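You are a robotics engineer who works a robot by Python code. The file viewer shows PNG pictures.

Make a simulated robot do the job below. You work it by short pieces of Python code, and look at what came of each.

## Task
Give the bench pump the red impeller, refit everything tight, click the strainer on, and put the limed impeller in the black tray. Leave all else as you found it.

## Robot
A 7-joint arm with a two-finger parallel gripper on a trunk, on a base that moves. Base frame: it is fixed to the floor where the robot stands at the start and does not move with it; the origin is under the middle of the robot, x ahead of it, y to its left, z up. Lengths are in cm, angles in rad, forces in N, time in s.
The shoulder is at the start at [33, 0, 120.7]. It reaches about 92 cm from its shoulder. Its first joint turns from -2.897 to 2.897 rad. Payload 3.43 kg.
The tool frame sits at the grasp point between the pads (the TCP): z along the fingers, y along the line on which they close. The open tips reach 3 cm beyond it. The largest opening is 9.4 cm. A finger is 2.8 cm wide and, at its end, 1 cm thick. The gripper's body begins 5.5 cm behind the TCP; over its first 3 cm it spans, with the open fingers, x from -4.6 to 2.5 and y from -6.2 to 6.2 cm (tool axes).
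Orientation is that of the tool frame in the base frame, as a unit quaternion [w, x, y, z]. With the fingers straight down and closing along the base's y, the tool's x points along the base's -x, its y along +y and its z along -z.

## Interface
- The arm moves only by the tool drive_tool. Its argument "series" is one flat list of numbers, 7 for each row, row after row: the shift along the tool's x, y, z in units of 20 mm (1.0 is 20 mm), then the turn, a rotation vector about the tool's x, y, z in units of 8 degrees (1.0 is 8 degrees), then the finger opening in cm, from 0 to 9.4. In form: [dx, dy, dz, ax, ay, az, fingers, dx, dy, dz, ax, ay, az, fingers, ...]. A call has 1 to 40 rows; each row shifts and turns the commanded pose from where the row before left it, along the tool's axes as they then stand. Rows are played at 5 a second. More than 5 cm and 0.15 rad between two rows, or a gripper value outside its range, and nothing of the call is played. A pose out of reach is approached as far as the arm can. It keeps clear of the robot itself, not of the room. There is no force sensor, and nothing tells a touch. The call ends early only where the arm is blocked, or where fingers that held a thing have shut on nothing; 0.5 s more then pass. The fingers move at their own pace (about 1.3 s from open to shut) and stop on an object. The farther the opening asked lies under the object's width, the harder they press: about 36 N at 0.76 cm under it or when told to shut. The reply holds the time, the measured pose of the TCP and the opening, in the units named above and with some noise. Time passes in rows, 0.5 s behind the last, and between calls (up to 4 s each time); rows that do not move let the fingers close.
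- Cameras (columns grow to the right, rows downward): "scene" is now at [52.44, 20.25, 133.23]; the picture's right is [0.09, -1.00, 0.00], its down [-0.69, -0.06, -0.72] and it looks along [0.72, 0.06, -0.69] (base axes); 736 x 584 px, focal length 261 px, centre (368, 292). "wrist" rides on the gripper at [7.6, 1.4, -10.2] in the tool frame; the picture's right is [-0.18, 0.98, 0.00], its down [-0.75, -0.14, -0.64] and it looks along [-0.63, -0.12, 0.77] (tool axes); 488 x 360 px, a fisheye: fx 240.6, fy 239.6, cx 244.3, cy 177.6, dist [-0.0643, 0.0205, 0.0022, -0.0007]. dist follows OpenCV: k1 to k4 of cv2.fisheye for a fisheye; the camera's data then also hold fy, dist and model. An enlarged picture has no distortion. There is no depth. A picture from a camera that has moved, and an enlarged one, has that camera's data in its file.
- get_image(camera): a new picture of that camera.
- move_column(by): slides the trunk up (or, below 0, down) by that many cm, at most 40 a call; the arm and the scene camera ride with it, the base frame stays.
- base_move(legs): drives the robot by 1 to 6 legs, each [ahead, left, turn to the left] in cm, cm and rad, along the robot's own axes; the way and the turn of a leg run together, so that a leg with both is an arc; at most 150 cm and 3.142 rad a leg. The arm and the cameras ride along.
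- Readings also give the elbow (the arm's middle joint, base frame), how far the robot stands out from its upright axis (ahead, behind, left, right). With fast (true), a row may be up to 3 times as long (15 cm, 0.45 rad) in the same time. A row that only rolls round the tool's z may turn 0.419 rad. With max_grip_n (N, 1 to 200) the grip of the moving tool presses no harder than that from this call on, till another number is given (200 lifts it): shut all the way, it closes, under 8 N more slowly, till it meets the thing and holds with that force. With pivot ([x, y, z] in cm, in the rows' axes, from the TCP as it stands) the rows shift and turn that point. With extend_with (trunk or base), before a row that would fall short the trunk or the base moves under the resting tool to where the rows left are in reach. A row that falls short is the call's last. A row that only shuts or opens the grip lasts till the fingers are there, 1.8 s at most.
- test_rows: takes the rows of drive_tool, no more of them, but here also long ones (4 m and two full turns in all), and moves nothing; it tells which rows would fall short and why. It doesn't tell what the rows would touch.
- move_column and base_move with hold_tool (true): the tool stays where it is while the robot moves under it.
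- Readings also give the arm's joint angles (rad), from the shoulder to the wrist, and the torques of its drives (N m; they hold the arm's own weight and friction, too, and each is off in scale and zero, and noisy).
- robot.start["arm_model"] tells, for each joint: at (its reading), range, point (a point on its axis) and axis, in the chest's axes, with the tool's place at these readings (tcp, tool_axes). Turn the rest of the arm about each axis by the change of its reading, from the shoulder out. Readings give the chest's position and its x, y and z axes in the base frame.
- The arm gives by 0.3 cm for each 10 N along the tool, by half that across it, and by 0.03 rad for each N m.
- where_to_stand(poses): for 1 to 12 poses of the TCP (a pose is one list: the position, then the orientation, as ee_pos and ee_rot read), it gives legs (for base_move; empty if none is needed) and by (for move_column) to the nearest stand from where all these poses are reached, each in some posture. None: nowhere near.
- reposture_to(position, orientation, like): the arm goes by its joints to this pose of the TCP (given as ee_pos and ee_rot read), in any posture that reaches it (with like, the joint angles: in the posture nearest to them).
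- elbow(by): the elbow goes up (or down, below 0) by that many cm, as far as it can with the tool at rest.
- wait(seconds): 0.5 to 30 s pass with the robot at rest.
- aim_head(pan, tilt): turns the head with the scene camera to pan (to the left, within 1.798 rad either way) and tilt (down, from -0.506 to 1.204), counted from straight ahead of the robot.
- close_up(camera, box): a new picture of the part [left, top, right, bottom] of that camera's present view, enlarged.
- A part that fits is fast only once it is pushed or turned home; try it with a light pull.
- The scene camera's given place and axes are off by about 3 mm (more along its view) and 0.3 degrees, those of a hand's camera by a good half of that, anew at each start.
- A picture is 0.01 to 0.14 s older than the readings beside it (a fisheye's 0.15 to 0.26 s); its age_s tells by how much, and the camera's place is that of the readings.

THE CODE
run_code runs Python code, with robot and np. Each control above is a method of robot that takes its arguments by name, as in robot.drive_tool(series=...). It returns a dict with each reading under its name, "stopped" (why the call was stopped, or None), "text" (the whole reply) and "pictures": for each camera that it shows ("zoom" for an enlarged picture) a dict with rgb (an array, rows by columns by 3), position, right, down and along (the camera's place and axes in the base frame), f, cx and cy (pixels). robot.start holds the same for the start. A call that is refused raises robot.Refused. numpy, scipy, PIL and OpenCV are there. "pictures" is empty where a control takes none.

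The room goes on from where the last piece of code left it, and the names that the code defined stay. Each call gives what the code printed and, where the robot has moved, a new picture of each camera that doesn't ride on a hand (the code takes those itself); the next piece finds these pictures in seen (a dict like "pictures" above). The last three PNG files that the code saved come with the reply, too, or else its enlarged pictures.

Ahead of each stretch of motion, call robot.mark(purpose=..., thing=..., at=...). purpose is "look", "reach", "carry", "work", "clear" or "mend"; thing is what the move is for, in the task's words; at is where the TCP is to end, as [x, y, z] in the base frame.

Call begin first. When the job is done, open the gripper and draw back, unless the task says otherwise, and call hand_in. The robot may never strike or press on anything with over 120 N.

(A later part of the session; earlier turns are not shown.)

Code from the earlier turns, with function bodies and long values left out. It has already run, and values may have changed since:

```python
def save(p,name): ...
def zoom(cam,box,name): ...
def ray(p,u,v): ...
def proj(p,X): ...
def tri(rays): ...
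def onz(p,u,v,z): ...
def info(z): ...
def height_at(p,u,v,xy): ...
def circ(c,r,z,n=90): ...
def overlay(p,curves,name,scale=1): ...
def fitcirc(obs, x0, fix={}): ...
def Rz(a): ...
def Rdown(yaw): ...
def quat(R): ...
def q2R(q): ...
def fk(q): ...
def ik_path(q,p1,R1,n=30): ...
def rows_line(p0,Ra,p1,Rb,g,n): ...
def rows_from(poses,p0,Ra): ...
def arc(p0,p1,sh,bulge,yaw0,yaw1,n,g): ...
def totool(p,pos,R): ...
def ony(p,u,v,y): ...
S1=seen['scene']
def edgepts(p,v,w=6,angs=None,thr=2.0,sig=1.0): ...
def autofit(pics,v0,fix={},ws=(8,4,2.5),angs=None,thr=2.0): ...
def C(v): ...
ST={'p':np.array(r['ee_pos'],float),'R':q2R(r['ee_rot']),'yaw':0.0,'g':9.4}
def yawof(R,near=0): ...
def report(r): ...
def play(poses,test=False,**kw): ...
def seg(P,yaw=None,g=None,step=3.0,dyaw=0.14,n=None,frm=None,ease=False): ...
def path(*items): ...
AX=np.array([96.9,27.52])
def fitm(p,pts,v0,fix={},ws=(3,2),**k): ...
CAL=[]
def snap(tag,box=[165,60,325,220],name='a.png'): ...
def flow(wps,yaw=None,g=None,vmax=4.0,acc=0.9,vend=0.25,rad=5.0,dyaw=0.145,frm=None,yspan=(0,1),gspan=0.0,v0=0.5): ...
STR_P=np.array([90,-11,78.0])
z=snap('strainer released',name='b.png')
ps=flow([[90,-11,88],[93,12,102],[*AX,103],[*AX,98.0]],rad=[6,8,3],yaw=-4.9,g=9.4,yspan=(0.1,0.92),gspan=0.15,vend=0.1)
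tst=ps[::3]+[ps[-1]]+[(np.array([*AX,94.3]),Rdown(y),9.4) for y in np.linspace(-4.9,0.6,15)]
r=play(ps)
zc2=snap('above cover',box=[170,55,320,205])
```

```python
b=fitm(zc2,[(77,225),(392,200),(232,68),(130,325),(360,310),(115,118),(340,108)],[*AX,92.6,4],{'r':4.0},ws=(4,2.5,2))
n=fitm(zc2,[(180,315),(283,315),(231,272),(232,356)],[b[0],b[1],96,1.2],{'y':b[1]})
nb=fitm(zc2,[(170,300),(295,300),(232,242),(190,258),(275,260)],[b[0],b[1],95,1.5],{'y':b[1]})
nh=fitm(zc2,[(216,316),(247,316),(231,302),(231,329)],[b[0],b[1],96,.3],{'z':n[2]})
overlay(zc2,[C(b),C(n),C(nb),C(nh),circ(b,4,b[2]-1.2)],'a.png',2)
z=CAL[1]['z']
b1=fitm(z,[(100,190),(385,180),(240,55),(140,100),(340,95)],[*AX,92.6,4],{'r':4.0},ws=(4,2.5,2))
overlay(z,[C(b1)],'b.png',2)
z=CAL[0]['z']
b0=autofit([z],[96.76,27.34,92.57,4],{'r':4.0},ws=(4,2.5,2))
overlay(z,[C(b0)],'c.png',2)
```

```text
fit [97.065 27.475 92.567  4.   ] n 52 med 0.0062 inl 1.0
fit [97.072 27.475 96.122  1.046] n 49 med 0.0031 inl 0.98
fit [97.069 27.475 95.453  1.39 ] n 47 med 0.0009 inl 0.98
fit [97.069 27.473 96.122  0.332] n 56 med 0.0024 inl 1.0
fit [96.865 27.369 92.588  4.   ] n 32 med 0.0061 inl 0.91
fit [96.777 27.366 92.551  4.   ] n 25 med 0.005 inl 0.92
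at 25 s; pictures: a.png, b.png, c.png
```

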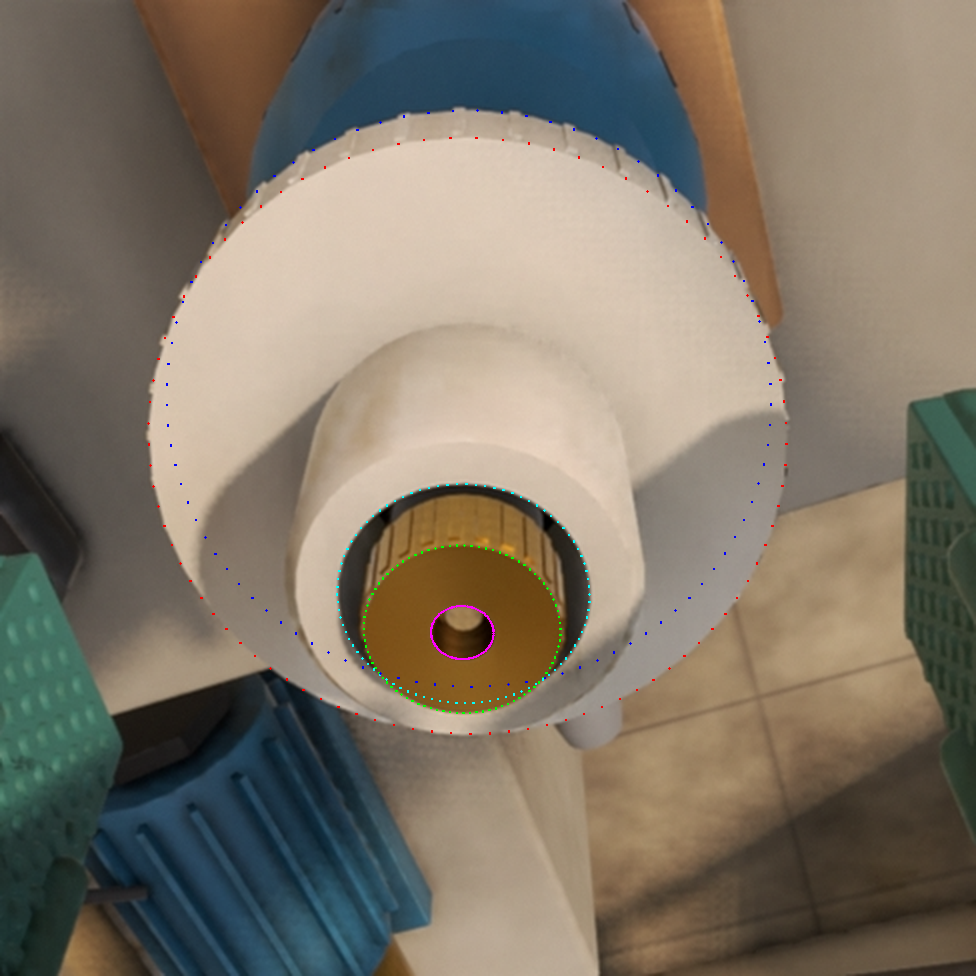

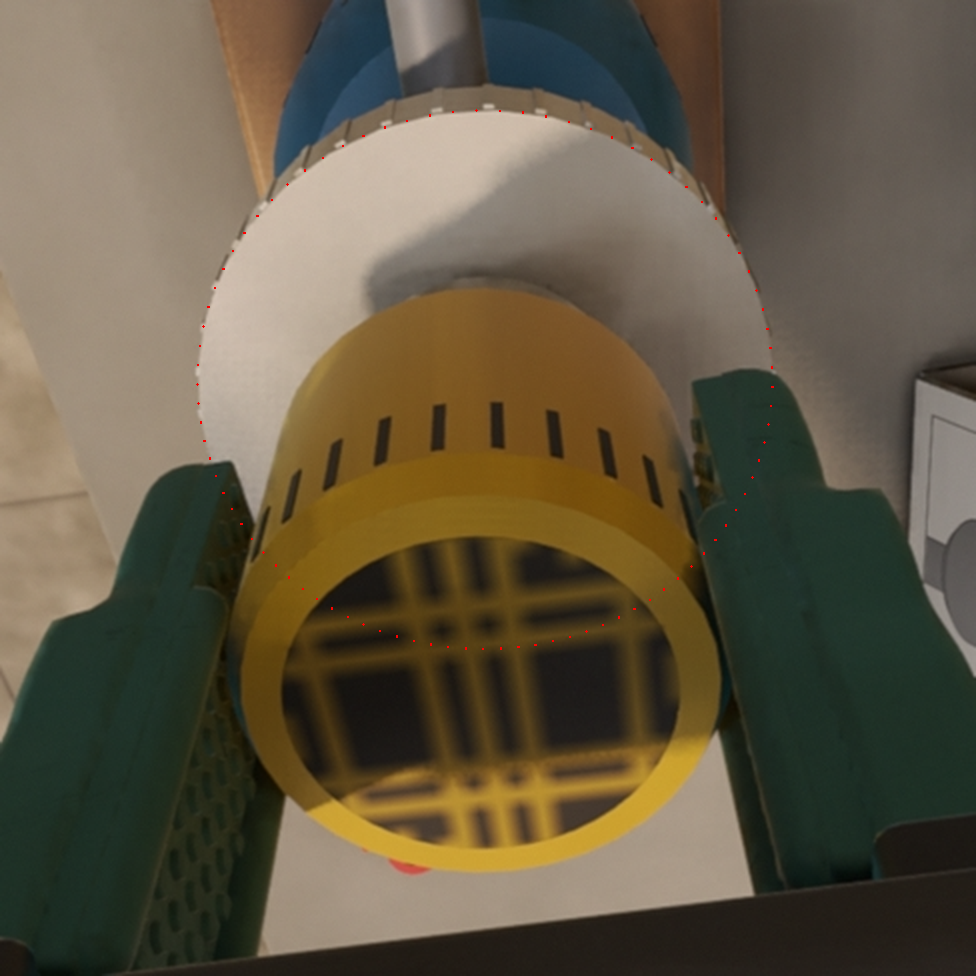

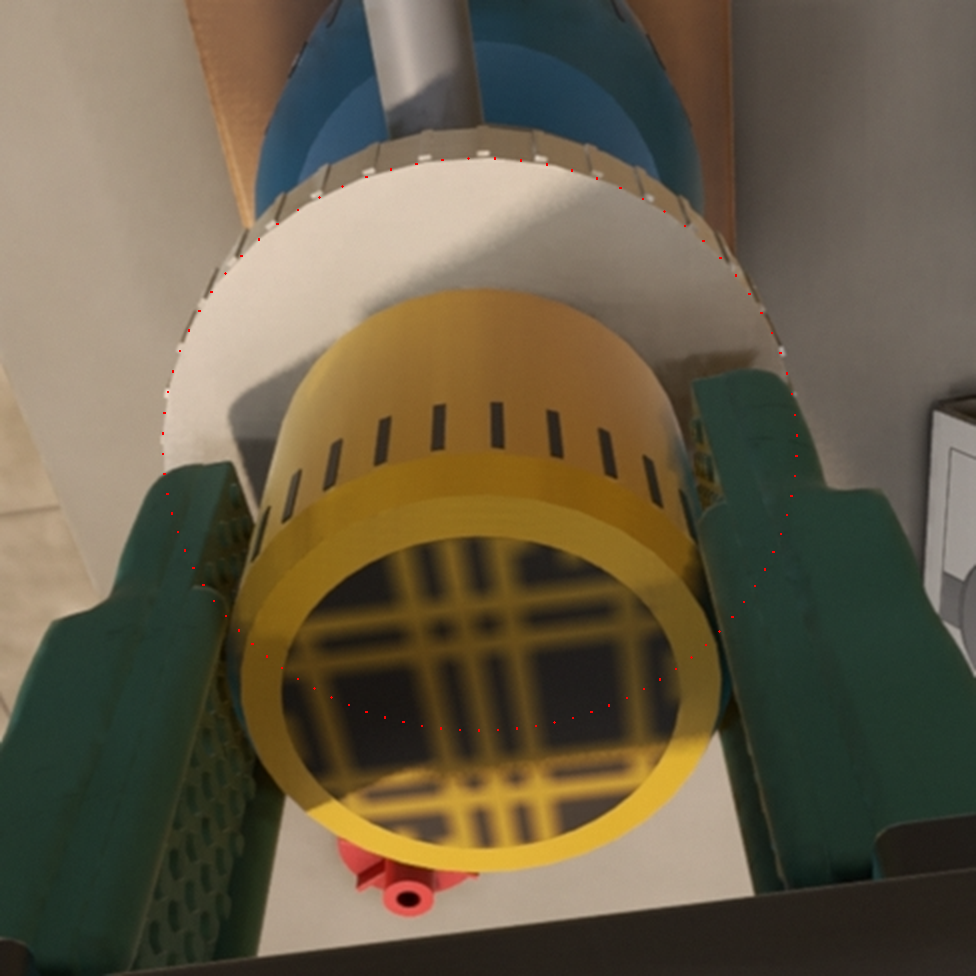

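```python
AX=np.array([96.93,27.42])
r=play(flow([[96.97,27.38,94.25]],vmax=1.5,vend=0.15))
z=snap('cover pre',box=[150,55,340,245])
```

```text
t 25.8 pos [96.78, 27.45, 94.35] cmd [96.97 27.38 94.25] yaw -4.901/-4.900 zaxis [ 0.004 -0.002] gap 9.37 stop None
   q [1.098, 1.421, -1.614, 1.943, -1.731, 1.583, 2.606] tau [-0.6, 15.27, 8.9, 1.49, 0.92, -0.05, 0.14]
at 26 s; pictures: scene, a.png
```

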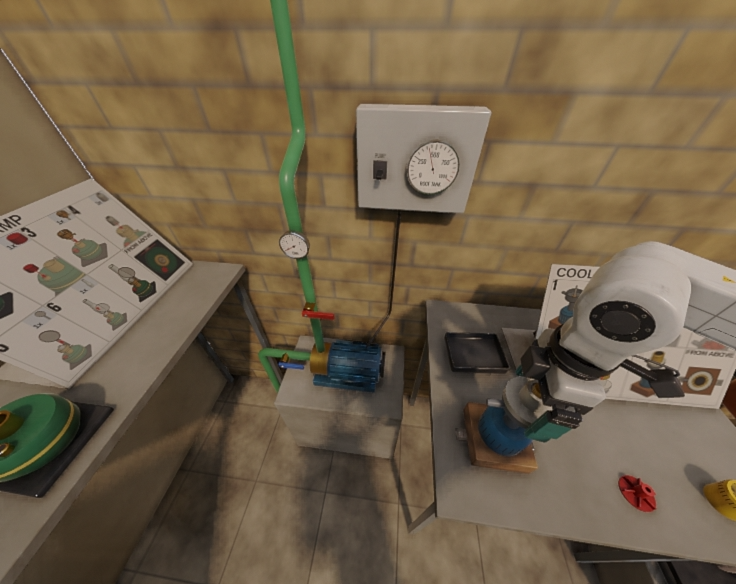

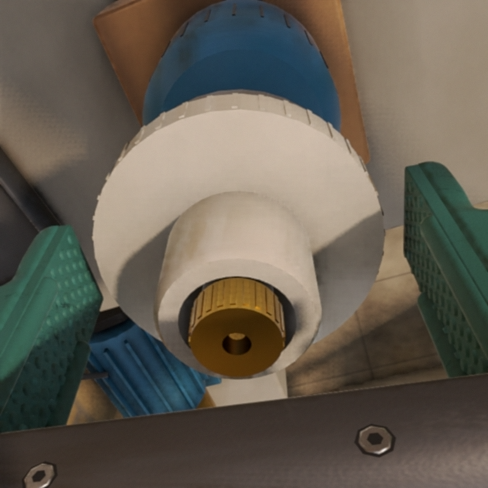

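```python
r=play([(ST['p'],ST['R'],0.0)],max_grip_n=200)
BOXC=[150,55,340,245]
z=snap('cover gripped',box=BOXC)
def fitcover(z,v0):
    return autofit([z],v0,{'r':4.0},ws=(8,4,2.5,2))
b=fitcover(z,[97.07,27.47,92.57,4])
n=autofit([z],[b[0],b[1],96.12,1.046],{'r':1.046})
overlay(z,[C(b),C(n)],'a.png',2)
zoom('scene',[490,360,600,450],'b.png');
```

```text
t 27.6 pos [96.78, 27.46, 94.32] cmd [96.97 27.38 94.25] yaw -4.902/-4.900 zaxis [ 0.004 -0.002] gap 7.83 stop None
   q [1.098, 1.421, -1.614, 1.943, -1.733, 1.583, 2.609] tau [-1.22, 15.76, 9.6, 1.9, 1.1, -0.15, 0.14]
fit [96.977 27.37  92.678  4.   ] n 41 med 0.0061 inl 0.98
fit [96.991 27.384 96.242  1.046] n 49 med 0.0037 inl 0.9
at 28 s; pictures: scene, a.png, b.png
```

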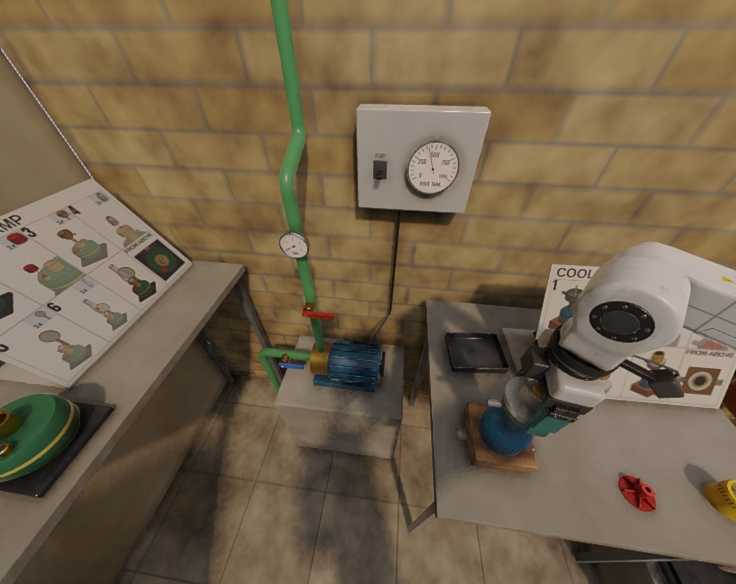

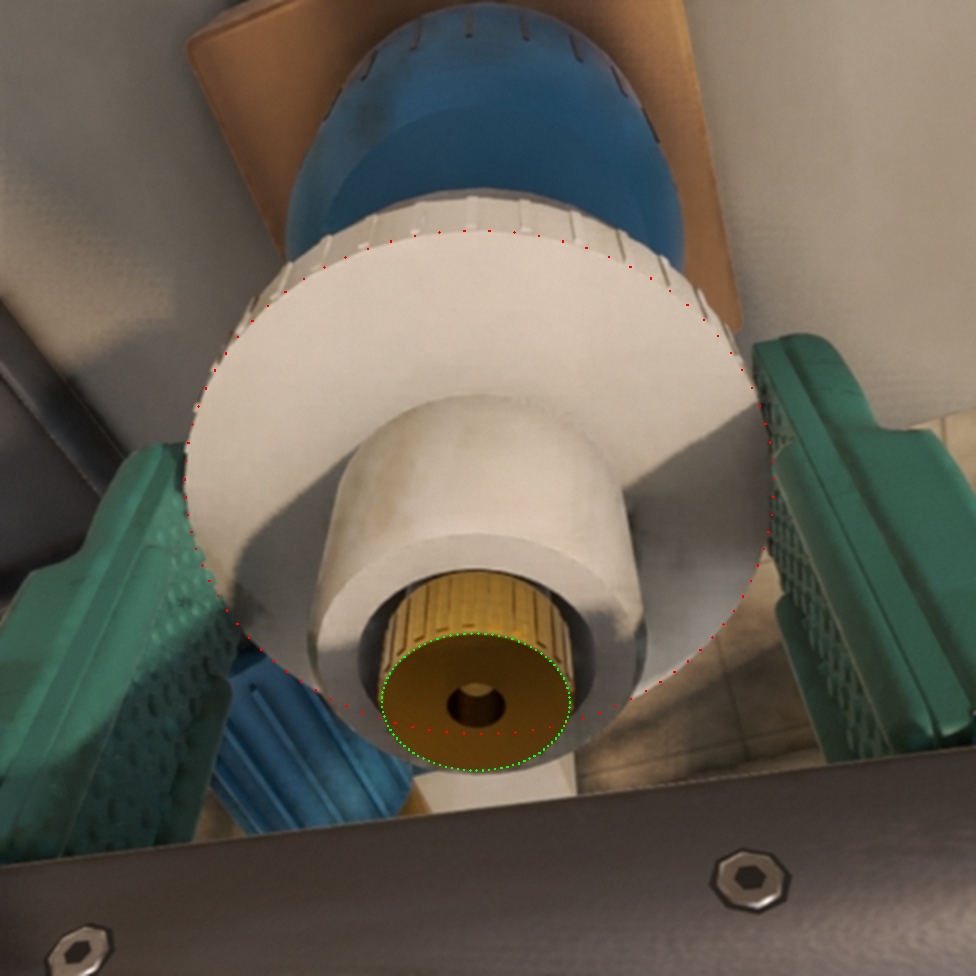

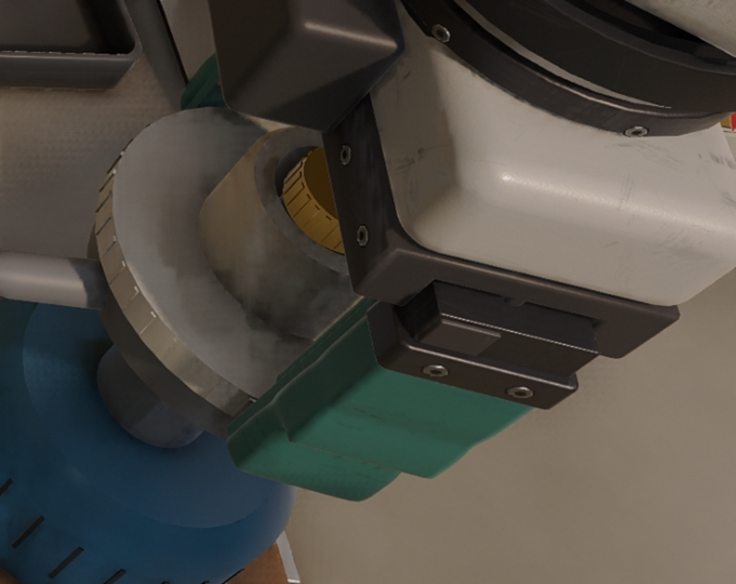

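```python
COV_ON=dict(cmd=ST['p'].copy(),meas=np.array(r['ee_pos']),yaw=ST['yaw'])
robot.mark(purpose='work',thing='pump cover',at=[*AX,94.6])
r=play(path(dict(yaw=-4.6,dyaw=0.1),dict(yaw=-4.0,dyaw=0.2)))
def covstate(tag,zg=92.65):
    z=snap(tag,box=BOXC)
    R=q2R(ST['r']['ee_rot']);p=np.array(ST['r']['ee_pos'])
    g=p+R@COVT
    b=fitcover(z,[*g,4]);n=autofit([z],[b[0],b[1],96.2,1.046],{'r':1.046},ws=(12,6,3,2))
    print('cover in tool',(R.T@(b[:3]-p)).round(3),'nut-cover',(n-b)[:3].round(3))
    overlay(z,[C(b),C(n)],'a.png');zoom('scene',[490,360,600,450],'b.png');return b,n
COVT=q2R(CAL[-1]['r']['ee_rot']).T@(b[:3]-np.array(CAL[-1]['r']['ee_pos']));print(COVT)
b,n=covstate('cover turn1')
```

```text
t 29.4 pos [96.78, 27.45, 94.36] cmd [96.97 27.38 94.25] yaw -3.997/-4.000 zaxis [0.003 0.003] gap 7.83 stop None
   q [1.094, 1.473, -1.656, 1.941, -1.695, 1.522, 1.71] tau [-1.0, 15.7, 9.88, 1.63, 1.09, -0.39, 0.09]
[ 0.04990517 -0.20336791  1.64287634]
fit [96.908 27.602 92.625  4.   ] n 39 med 0.0039 inl 0.97
fit [96.903 27.638 96.127  1.046] n 56 med 0.0035 inl 1.0
cover in tool [-0.031 -0.188  1.736] nut-cover [-0.005  0.037  3.501]
at 29 s; pictures: scene, a.png, b.png
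```

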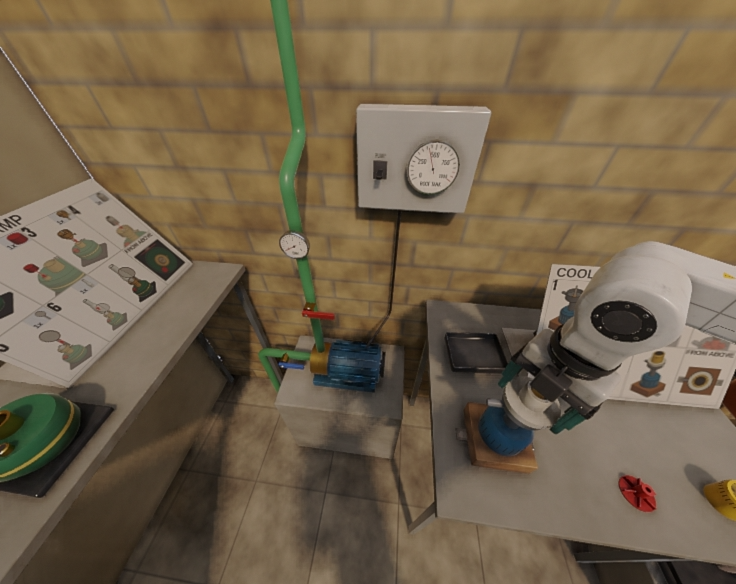

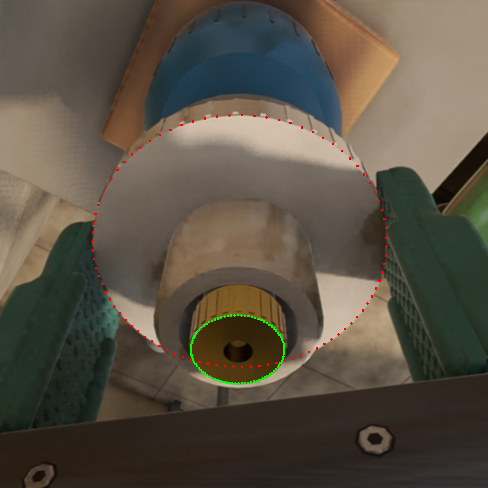

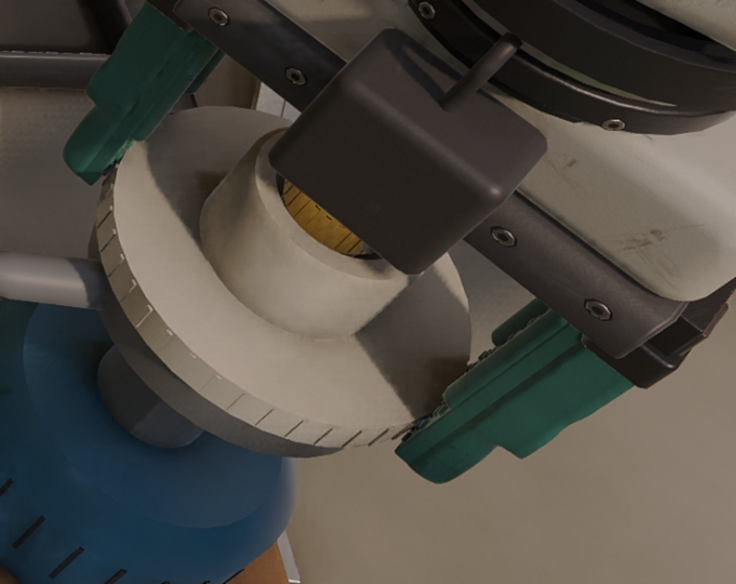

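```python
try:
    r=play(path(dict(P=[97.0,27.38,94.55],yaw=-1.7,dyaw=0.39)))
    b,n=covstate('cover turn2')
except robot.Refused as e: print('refused',e)
```

```text
t 31.1 pos [97.02, 27.34, 94.46] cmd [97.   27.38 94.55] yaw -1.697/-1.700 zaxis [-0.006  0.   ] gap 7.83 stop None
   q [1.08, 1.548, -1.716, 1.934, -1.639, 1.447, -0.586] tau [-1.08, 16.77, 11.52, 1.23, 1.3, 0.09, 0.22]
fit [96.836 27.353 92.735  4.   ] n 44 med 0.0066 inl 0.89
fit [96.824 27.354 96.165  1.046] n 51 med 0.0034 inl 0.98
cover in tool [-0.009 -0.175  1.726] nut-cover [-1.20e-02  1.00e-03  3.43e+00]
at 31 s; pictures: scene, a.png, b.png
```

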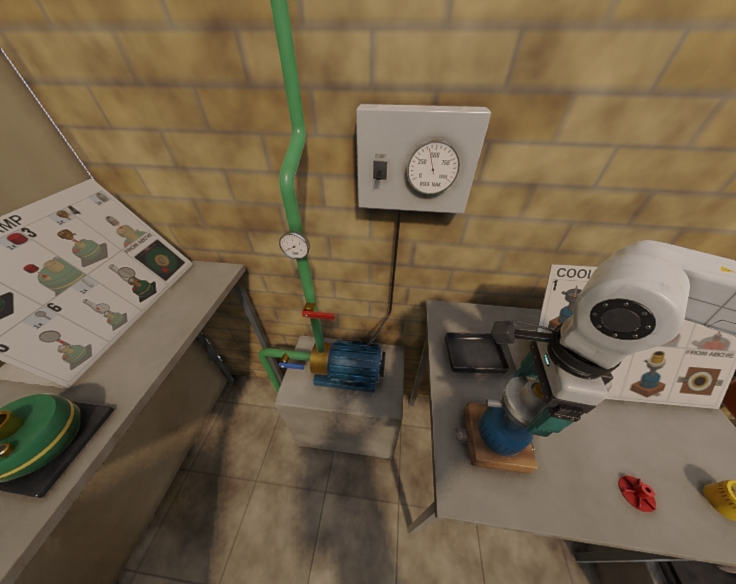

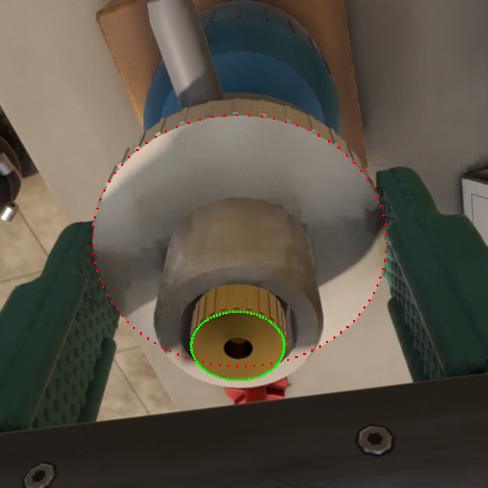

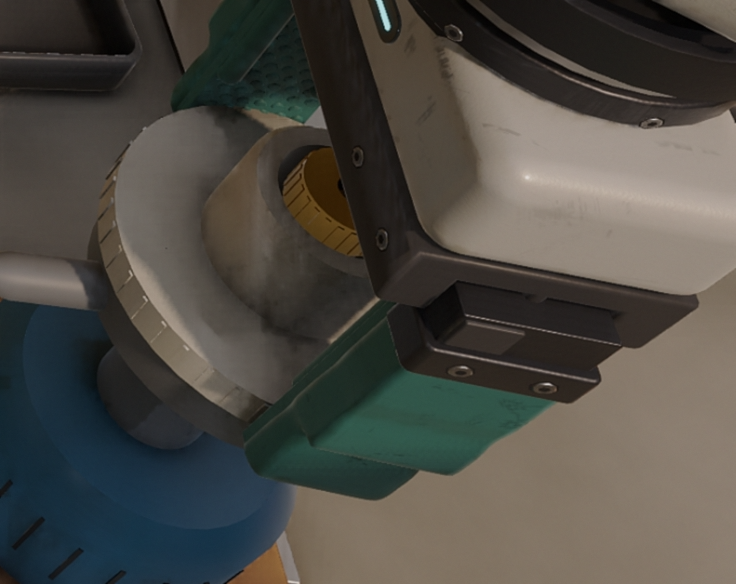

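```python
r=play(path(dict(P=[96.97,27.40,94.85],yaw=0.6,dyaw=0.39)))
b,n=covstate('cover turn3')
```

```text
t 32.8 pos [96.86, 27.35, 94.57] cmd [96.97 27.4  94.85] yaw 0.601/0.600 zaxis [ 0.004 -0.005] gap 7.83 stop None
   q [1.073, 1.602, -1.751, 1.944, -1.614, 1.391, -2.871] tau [-1.59, 18.44, 12.51, 2.2, 2.46, 0.3, 0.1]
fit [96.906 27.347 92.896  4.   ] n 42 med 0.0064 inl 0.93
fit [96.906 27.341 96.215  1.046] n 54 med 0.0013 inl 1.0
cover in tool [-0.036 -0.018  1.674] nut-cover [-0.    -0.006  3.319]
at 33 s; pictures: scene, a.png, b.png
```

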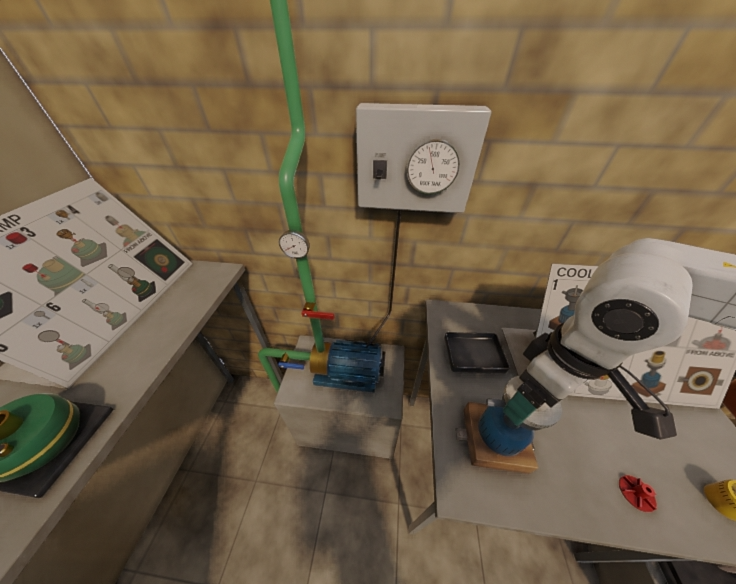

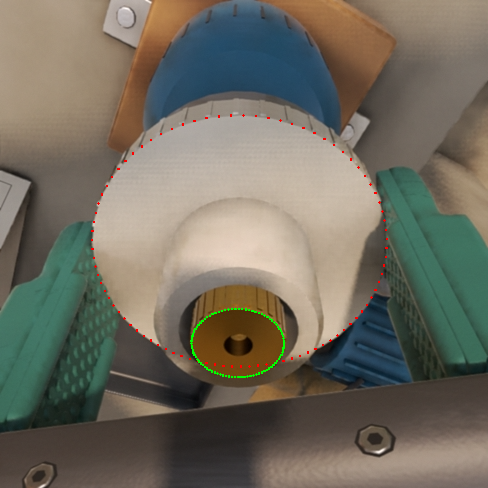

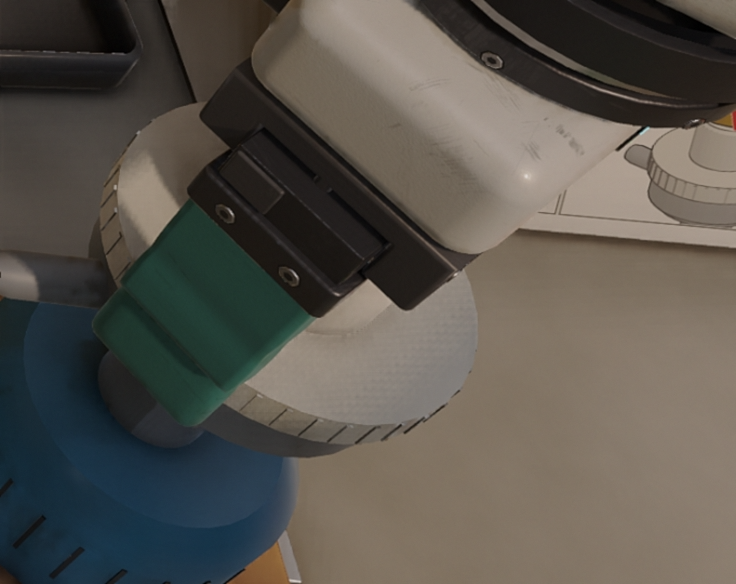

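```python
r=play(path(dict(P=[96.97,27.40,94.55],n=1),dict(g=9.4,n=1),dict(P=[96.97,27.40,94.5],yaw=-4.9,dyaw=0.4),dict(n=1),dict(g=0.0,n=1)))
b,n=covstate('cover grip2')
```

```text
t 38.4 pos [96.95, 27.36, 94.64] cmd [96.97 27.4  94.5 ] yaw -4.902/-4.900 zaxis [ 0.003 -0.   ] gap 7.87 stop None
   q [1.098, 1.436, -1.616, 1.943, -1.714, 1.574, 2.609] tau [-1.01, 15.66, 9.19, 2.13, 1.57, 0.39, 0.19]
fit [96.966 27.473 92.919  4.   ] n 43 med 0.0062 inl 0.95
fit [96.977 27.476 96.224  1.046] n 51 med 0.0049 inl 0.96
cover in tool [-0.113  0.011  1.721] nut-cover [1.100e-02 3.000e-03 3.305e+00]
at 38 s; pictures: scene, a.png, b.png
```

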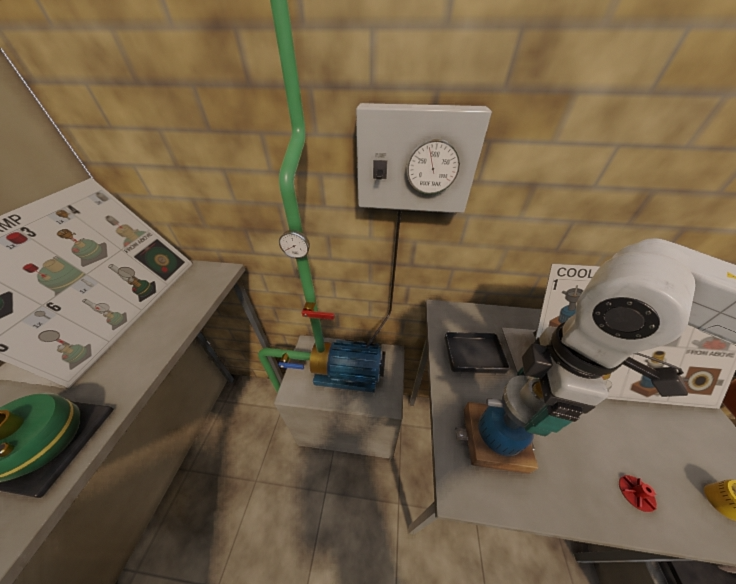

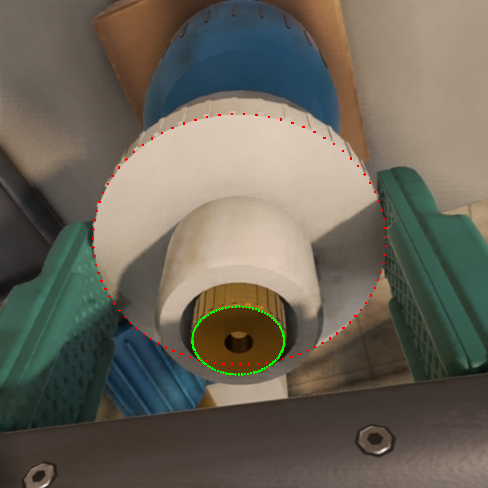

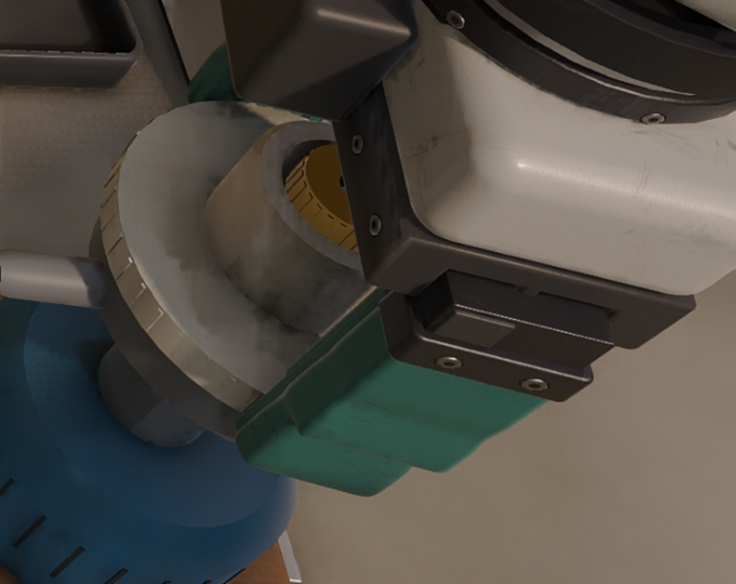

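```python
for y in [-3.7,-2.2,-0.7,0.6]:
    rise=(y+4.9)*0.3/(2*np.pi)
    r=play(path(dict(P=[96.95,27.41,94.87+rise],yaw=y,dyaw=0.4)))
    b,n=covstate('cover turn')
    extra=3.305-rise-(n-b)[2];print('extra rise',extra)
    if extra>0.1 or r['stopped']: break
```

```text
t 39.6 pos [96.92, 27.36, 94.64] cmd [96.95 27.41 94.93] yaw -3.705/-3.700 zaxis [-0.002  0.001] gap 7.87 stop None
   q [1.091, 1.494, -1.658, 1.941, -1.674, 1.517, 1.421] tau [-1.91, 18.01, 11.66, 2.95, 2.56, 0.25, 0.08]
fit [96.807 27.519 92.982  4.   ] n 38 med 0.0059 inl 0.95
fit [96.815 27.531 96.244  1.046] n 48 med 0.0046 inl 0.94
cover in tool [-0.177 -0.075  1.659] nut-cover [0.008 0.013 3.262]
extra rise -0.014272010475812724
t 40.9 pos [96.91, 27.47, 94.77] cmd [96.95 27.41 95.  ] yaw -2.202/-2.200 zaxis [-0.001 -0.003] gap 7.87 stop None
   q [1.082, 1.534, -1.7, 1.939, -1.653, 1.464, -0.075] tau [-1.22, 17.65, 12.44, 3.02, 2.45, 0.06, 0.08]
fit [96.816 27.411 92.944  4.   ] n 44 med 0.0068 inl 0.91
fit [96.851 27.459 96.193  1.046] n 49 med 0.0092 inl 0.96
cover in tool [-0.098 -0.043  1.826] nut-cover [0.035 0.048 3.248]
extra rise -0.07240237305400843
t 42.2 pos [96.86, 27.43, 94.67] cmd [96.95 27.41 95.07] yaw -0.700/-0.700 zaxis [ 0.001 -0.003] gap 7.87 stop None
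   q [1.079, 1.571, -1.726, 1.941, -1.63, 1.428, -1.574] tau [-0.55, 18.05, 11.37, 2.56, 2.27, 0.25, 0.09]
fit [96.814 27.31  92.989  4.   ] n 48 med 0.0082 inl 0.92
fit [96.529 27.614 96.647  1.046] n 37 med 0.0073 inl 0.89
cover in tool [-0.037 -0.119  1.681] nut-cover [-0.284  0.304  3.658]
extra rise -0.5531886763471223
t 43.4 pos [96.89, 27.36, 94.91] cmd [96.95 27.41 95.13] yaw 0.599/0.600 zaxis [ 0.004 -0.001] gap 7.87 stop None
   q [1.077, 1.599, -1.738, 1.944, -1.609, 1.403, -2.873] tau [-0.91, 18.43, 12.05, 2.08, 2.29, 0.23, 0.07]
fit [97.009 27.477 93.033  4.   ] n 40 med 0.005 inl 0.98
fit [96.987 27.462 96.117  1.046] n 48 med 0.0036 inl 1.0
cover in tool [-0.158  0.035  1.877] nut-cover [-0.022 -0.016  3.083]
extra rise -0.04078257000148966
at 43 s; pictures: scene, a.png, b.png
```

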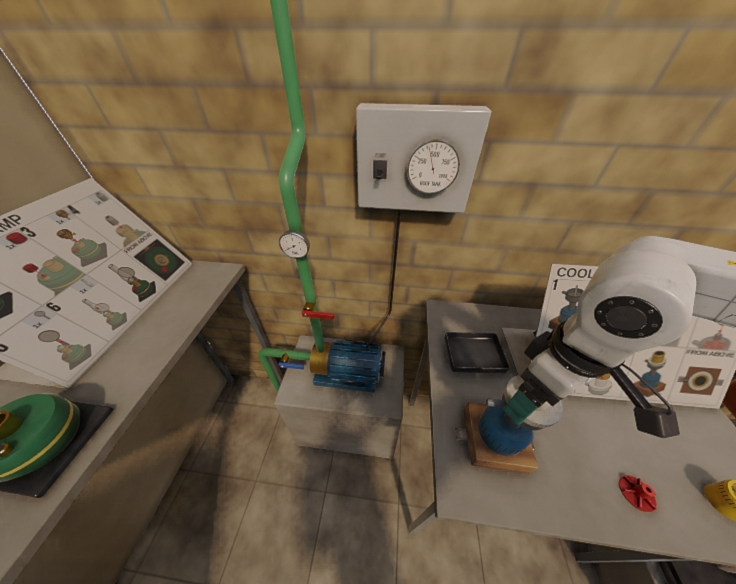

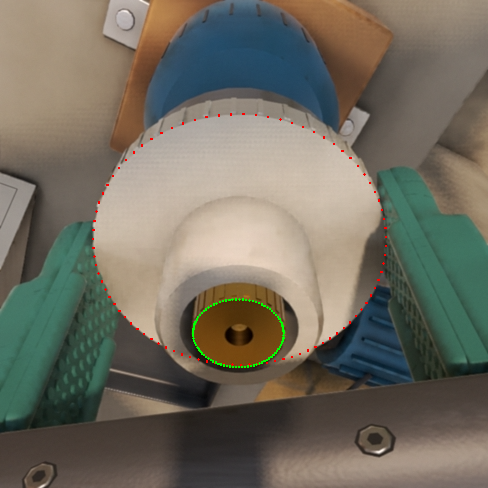

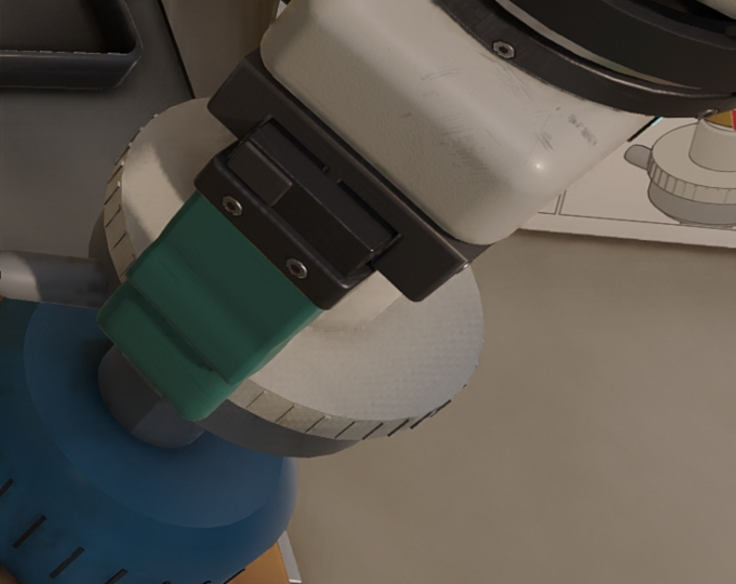

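```python
def covstate(tag,dz=None):
    z=snap(tag,box=BOXC)
    R=q2R(ST['r']['ee_rot']);p=np.array(ST['r']['ee_pos'])
    g=p+R@COVT
    b=fitcover(z,[*g,4]);n=autofit([z],[b[0],b[1],96.18,1.046],{'r':1.046},ws=(6,3,2))
    print('nut-cover',(n-b)[:3].round(3))
    overlay(z,[C(b),C(n)],'a.png');zoom('scene',[490,360,600,450],'b.png');return b,n
COVT=np.array([-0.1,-0.05,1.75])
r=play(path(dict(P=[96.93,27.42,94.8],n=1),dict(g=9.4,n=1),dict(P=[96.92,27.43,94.72],yaw=-4.9,dyaw=0.4),dict(n=1),dict(g=0.0,n=1)))
b,n=covstate('cover grip3');d0=(n-b)[2]
for y in [-3.0,-1.3,0.6]:
    rise=(y+4.9)*0.28/(2*np.pi)
    r=play(path(dict(P=[96.92,27.43,95.1+rise],yaw=y,dyaw=0.4)))
    b,n=covstate('cover turn')
    extra=d0-rise-(n-b)[2];print('extra rise',extra)
    if extra>0.1 or r['stopped'] or r['joint torques'][1]+r['joint torques'][2]<27: break
```

```text
t 48.8 pos [96.9, 27.41, 94.86] cmd [96.92 27.43 94.72] yaw -4.902/-4.900 zaxis [0.003 0.003] gap 7.8 stop None
   q [1.098, 1.419, -1.602, 1.944, -1.726, 1.593, 2.609] tau [-1.34, 15.14, 8.88, 2.82, 1.78, 0.18, 0.17]
fit [97.004 27.423 93.046  4.   ] n 48 med 0.0072 inl 0.9
fit [96.77  26.911 96.838  1.046] n 36 med 0.0104 inl 0.92
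nut-cover [-0.235 -0.512  3.792]
t 50.4 pos [96.79, 27.52, 95.2] cmd [96.92 27.43 95.18] yaw -3.002/-3.000 zaxis [ 0.    -0.006] gap 7.8 stop None
   q [1.086, 1.517, -1.663, 1.944, -1.658, 1.508, 0.724] tau [-0.02, 15.5, 9.4, 0.77, 0.9, -0.03, 0.18]
fit [96.706 27.545 93.694  4.   ] n 41 med 0.0098 inl 0.9
fit [96.836 27.418 96.39   1.046] n 56 med 0.0026 inl 1.0
nut-cover [ 0.13  -0.127  2.697]
extra rise 1.010831661508767
at 50 s; pictures: scene, a.png, b.png
```

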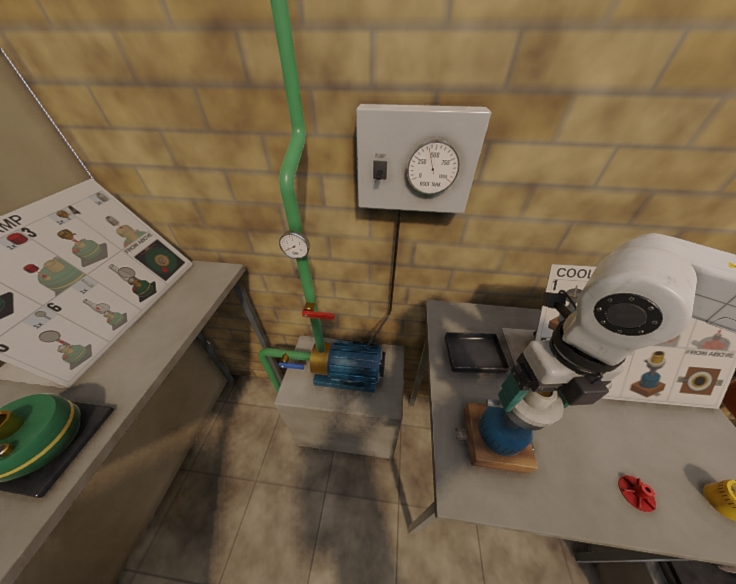

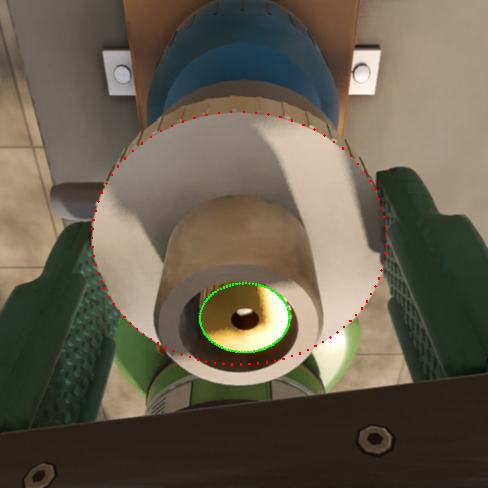

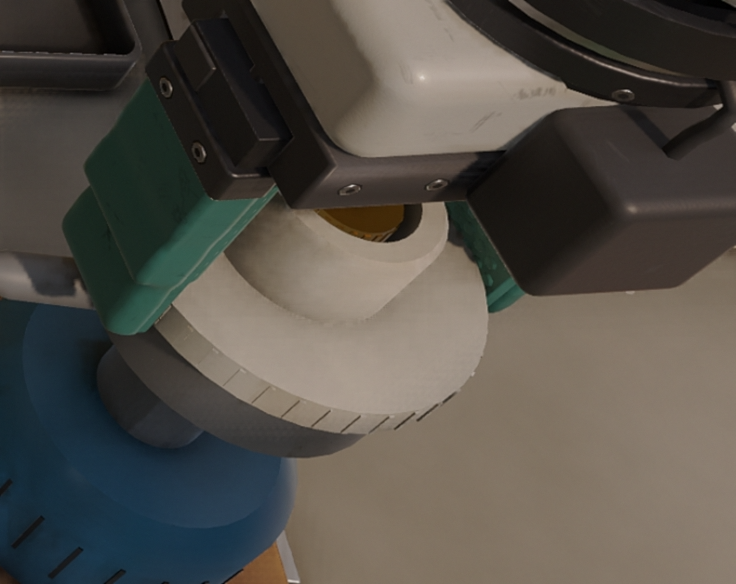

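```python
COV_P=np.array([99,-3.5,77.4])
robot.mark(purpose='carry',thing='pump cover',at=[99,-3.5,77.0])
s0,f0=seg([97.02,27.34,95.6],n=1)
ps=s0+flow([[97.02,27.34,103.5],[97,14,102.5],[99,-3.5,88],COV_P],rad=[2.8,8,6],yaw=-1.57,yspan=(0.25,0.85),frm=f0,acc=0.7)
print(len(ps),play(ps,test=True))
r=play(ps)
z=snap('cover at bench',box=BOXC);zo1=zoom('scene',[490,368,570,432],'b.png');zoom('scene',[630,420,730,500],'c.png');
```

```text
21 every row is in reach
t 55.1 pos [98.93, -3.42, 77.52] cmd [99.  -3.5 77.4] yaw -1.571/-1.570 zaxis [0. 0.] gap 7.8 stop None
   q [1.365, 1.283, -1.805, 1.164, -1.756, 1.248, -1.707] tau [-0.91, 20.16, 9.23, 1.8, 1.05, -0.05, 0.08]
at 55 s; pictures: scene, a.png, b.png, c.png
```

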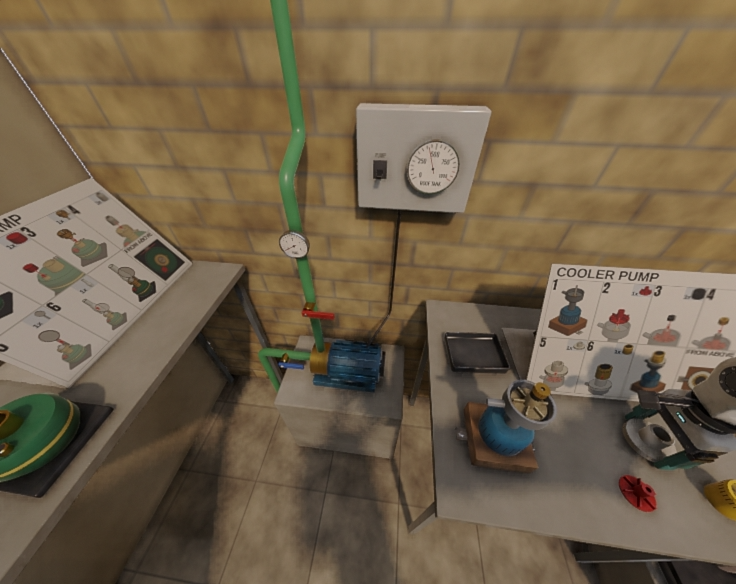

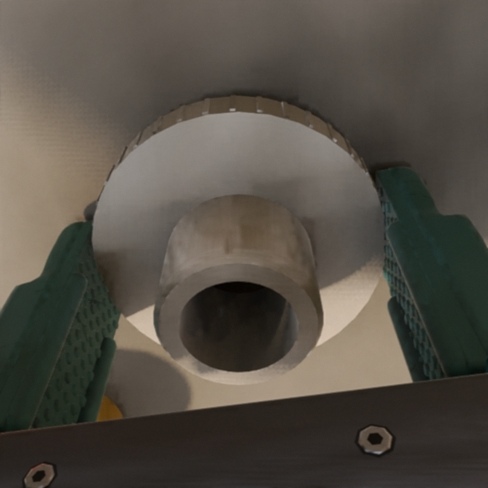

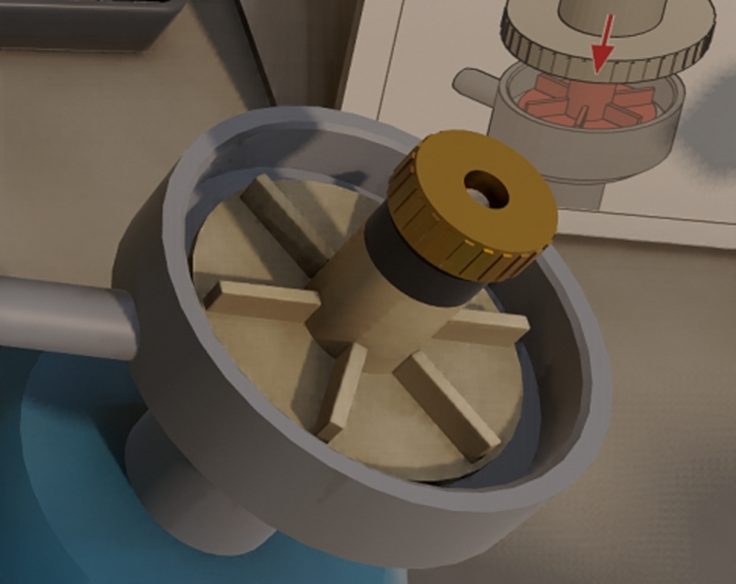

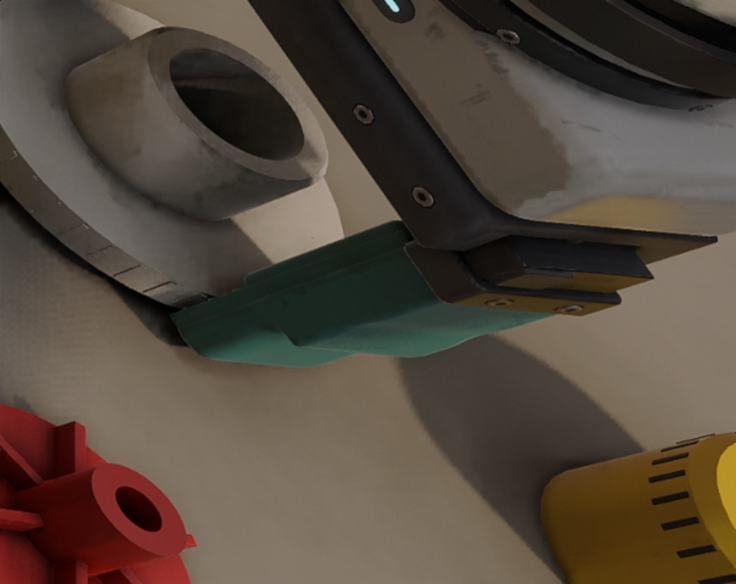

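```python
COV_P=np.array([99,-3.5,76.92])
r=play(path(dict(P=COV_P,n=2)))
z=snap('cover down',box=BOXC);b=fitcover(z,[98.9,-3.55,75.2,4])
robot.mark(purpose='clear',thing='pump cover',at=[99,-3.5,84])
r=play([(ST['p'],ST['R'],9.4)])
z=snap('cover released',box=BOXC);COV_B=fitcover(z,b);overlay(z,[C(COV_B)],'a.png')
# heights in the open pump, from the scene camera
n=fitm(zo1,[(415,160),(557,215),(465,130),(510,252),(440,215),(535,170)],[97,27.6,95.7,1.046],{'r':1.046})
rim=fitm(zo1,[(163,215),(290,106),(610,400),(470,510),(240,385),(350,477),(570,280)],[n[0],n[1],92,3.7],{'x':n[0],'y':n[1]})
rim2=fitm(zo1,[(188,215),(295,122),(583,400),(460,485),(260,370),(360,455)],[n[0],n[1],92,3.3],{'x':n[0],'y':n[1]})
for nm,uv,rr in [('nut bottom',(440,268),1.06),('spacer bottom',(400,291),0.9),('hub bottom',(335,357),0.9),('disc top',(420,480),2.7),('vane top',(335,427),2.6)]:
    v,_=fitcirc([(zo1,[uv])],[n[0],n[1],96,rr],{'x':n[0],'y':n[1],'r':rr});print(nm,(v[2]-n[2]).round(2))
print('rim',rim[2]-n[2])
overlay(zo1,[C(n),C(rim),C(rim2),circ(n,1.06,n[2]-1.2),circ(n,.9,n[2]-2.4),circ(n,.9,n[2]-5.1),circ(n,2.7,n[2]-5.1)],'b.png')
```

```text
t 55.7 pos [98.9, -3.47, 77.16] cmd [99.   -3.5  76.92] yaw -1.571/-1.570 zaxis [0.001 0.001] gap 7.8 stop None
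   q [1.361, 1.274, -1.808, 1.154, -1.758, 1.241, -1.712] tau [-0.68, 19.56, 8.09, 1.53, 0.9, -0.07, 0.22]
fit [98.828 -3.502 75.494  4.   ] n 50 med 0.0067 inl 0.96
t 56.4 pos [98.91, -3.47, 77.11] cmd [99.   -3.5  76.92] yaw -1.571/-1.570 zaxis [0.001 0.001] gap 9.43 stop None
   q [1.36, 1.274, -1.808, 1.15, -1.758, 1.241, -1.712] tau [-0.82, 20.75, 8.3, 2.12, 0.89, 0.02, 0.16]
fit [98.816 -3.502 75.285  4.   ] n 52 med 0.0048 inl 0.96
fit [97.018 27.668 95.752  1.046] n 51 med 0.0019 inl 1.0
fit [97.018 27.668 91.761  3.583] n 53 med 0.0033 inl 1.0
fit [97.018 27.668 91.917  3.167] n 19 med 0.0113 inl 1.0
nut bottom -1.07
spacer bottom -2.39
hub bottom -5.04
disc top -5.05
vane top -4.38
rim -3.990906437987803
at 56 s; pictures: scene, a.png, b.png
```

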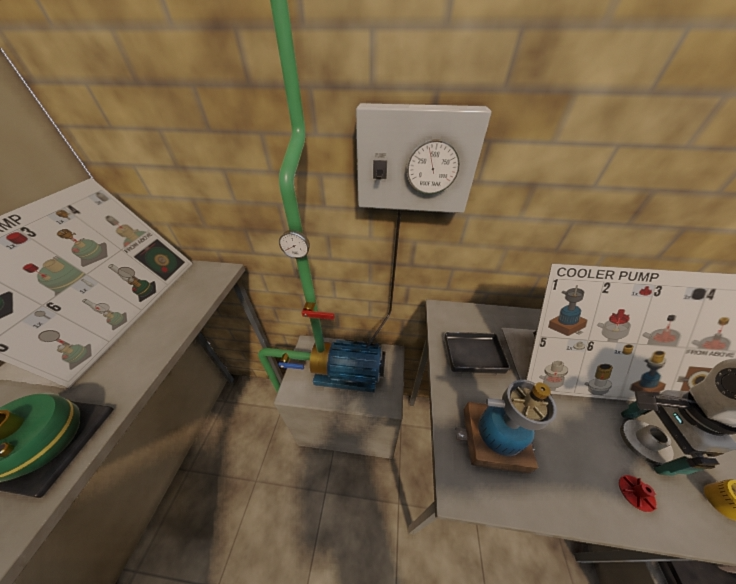

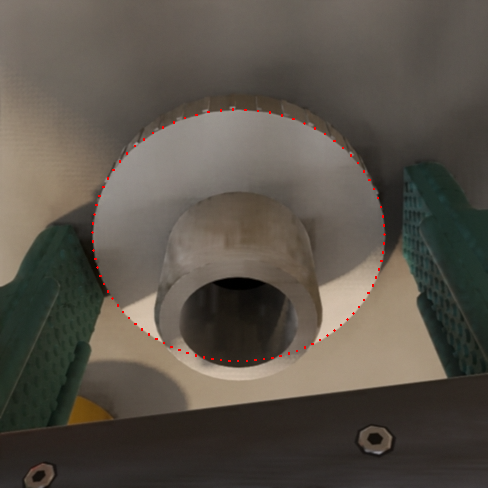

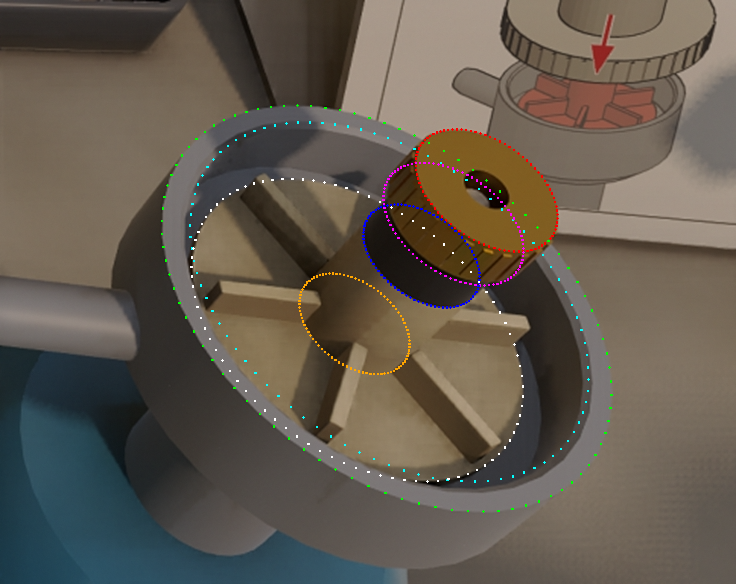

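```python
print('card top left',ony(S1,551,265,18.8).round(1))
AX=np.array([96.90,27.42])
robot.mark(purpose='reach',thing='impeller nut',at=[*AX,97.9])
ps=flow([[98.8,-3.5,88],[95,12,102],[96.97,27.36,103],[96.97,27.36,99.6]],rad=[6,8,2.5],yaw=-4.9,g=4.0,yspan=(0.14,0.94),gspan=0.25,vend=0.1)
print(len(ps),play(ps,test=True))
r=play(ps)
BOXN=[195,85,295,185]
z=snap('above nut',box=BOXN)
n=autofit([z],[97.0,27.45,96.18,1.046],{'r':1.046},ws=(14,6,3,2))
rim=autofit([z],[n[0],n[1],n[2]-4,3.6],{'y':n[1]},ws=(6,3,2))
overlay(z,[C(n),C(rim)],'a.png',2)
```

```text
card top left [122.   18.8 100.5]
29 every row is in reach
t 63.2 pos [96.91, 27.36, 99.79] cmd [96.97 27.36 99.6 ] yaw -4.897/-4.900 zaxis [-0.002 -0.001] gap 3.99 stop None
   q [1.089, 1.574, -1.583, 1.951, -1.573, 1.562, 2.616] tau [-0.71, 15.86, 8.84, 0.6, 0.84, -0.06, 0.12]
fit [96.846 27.147 96.785  1.046] n 45 med 0.0053 inl 1.0
fit [96.842 27.147 93.085  3.423] n 37 med 0.0043 inl 1.0
at 63 s; pictures: scene, a.png
```

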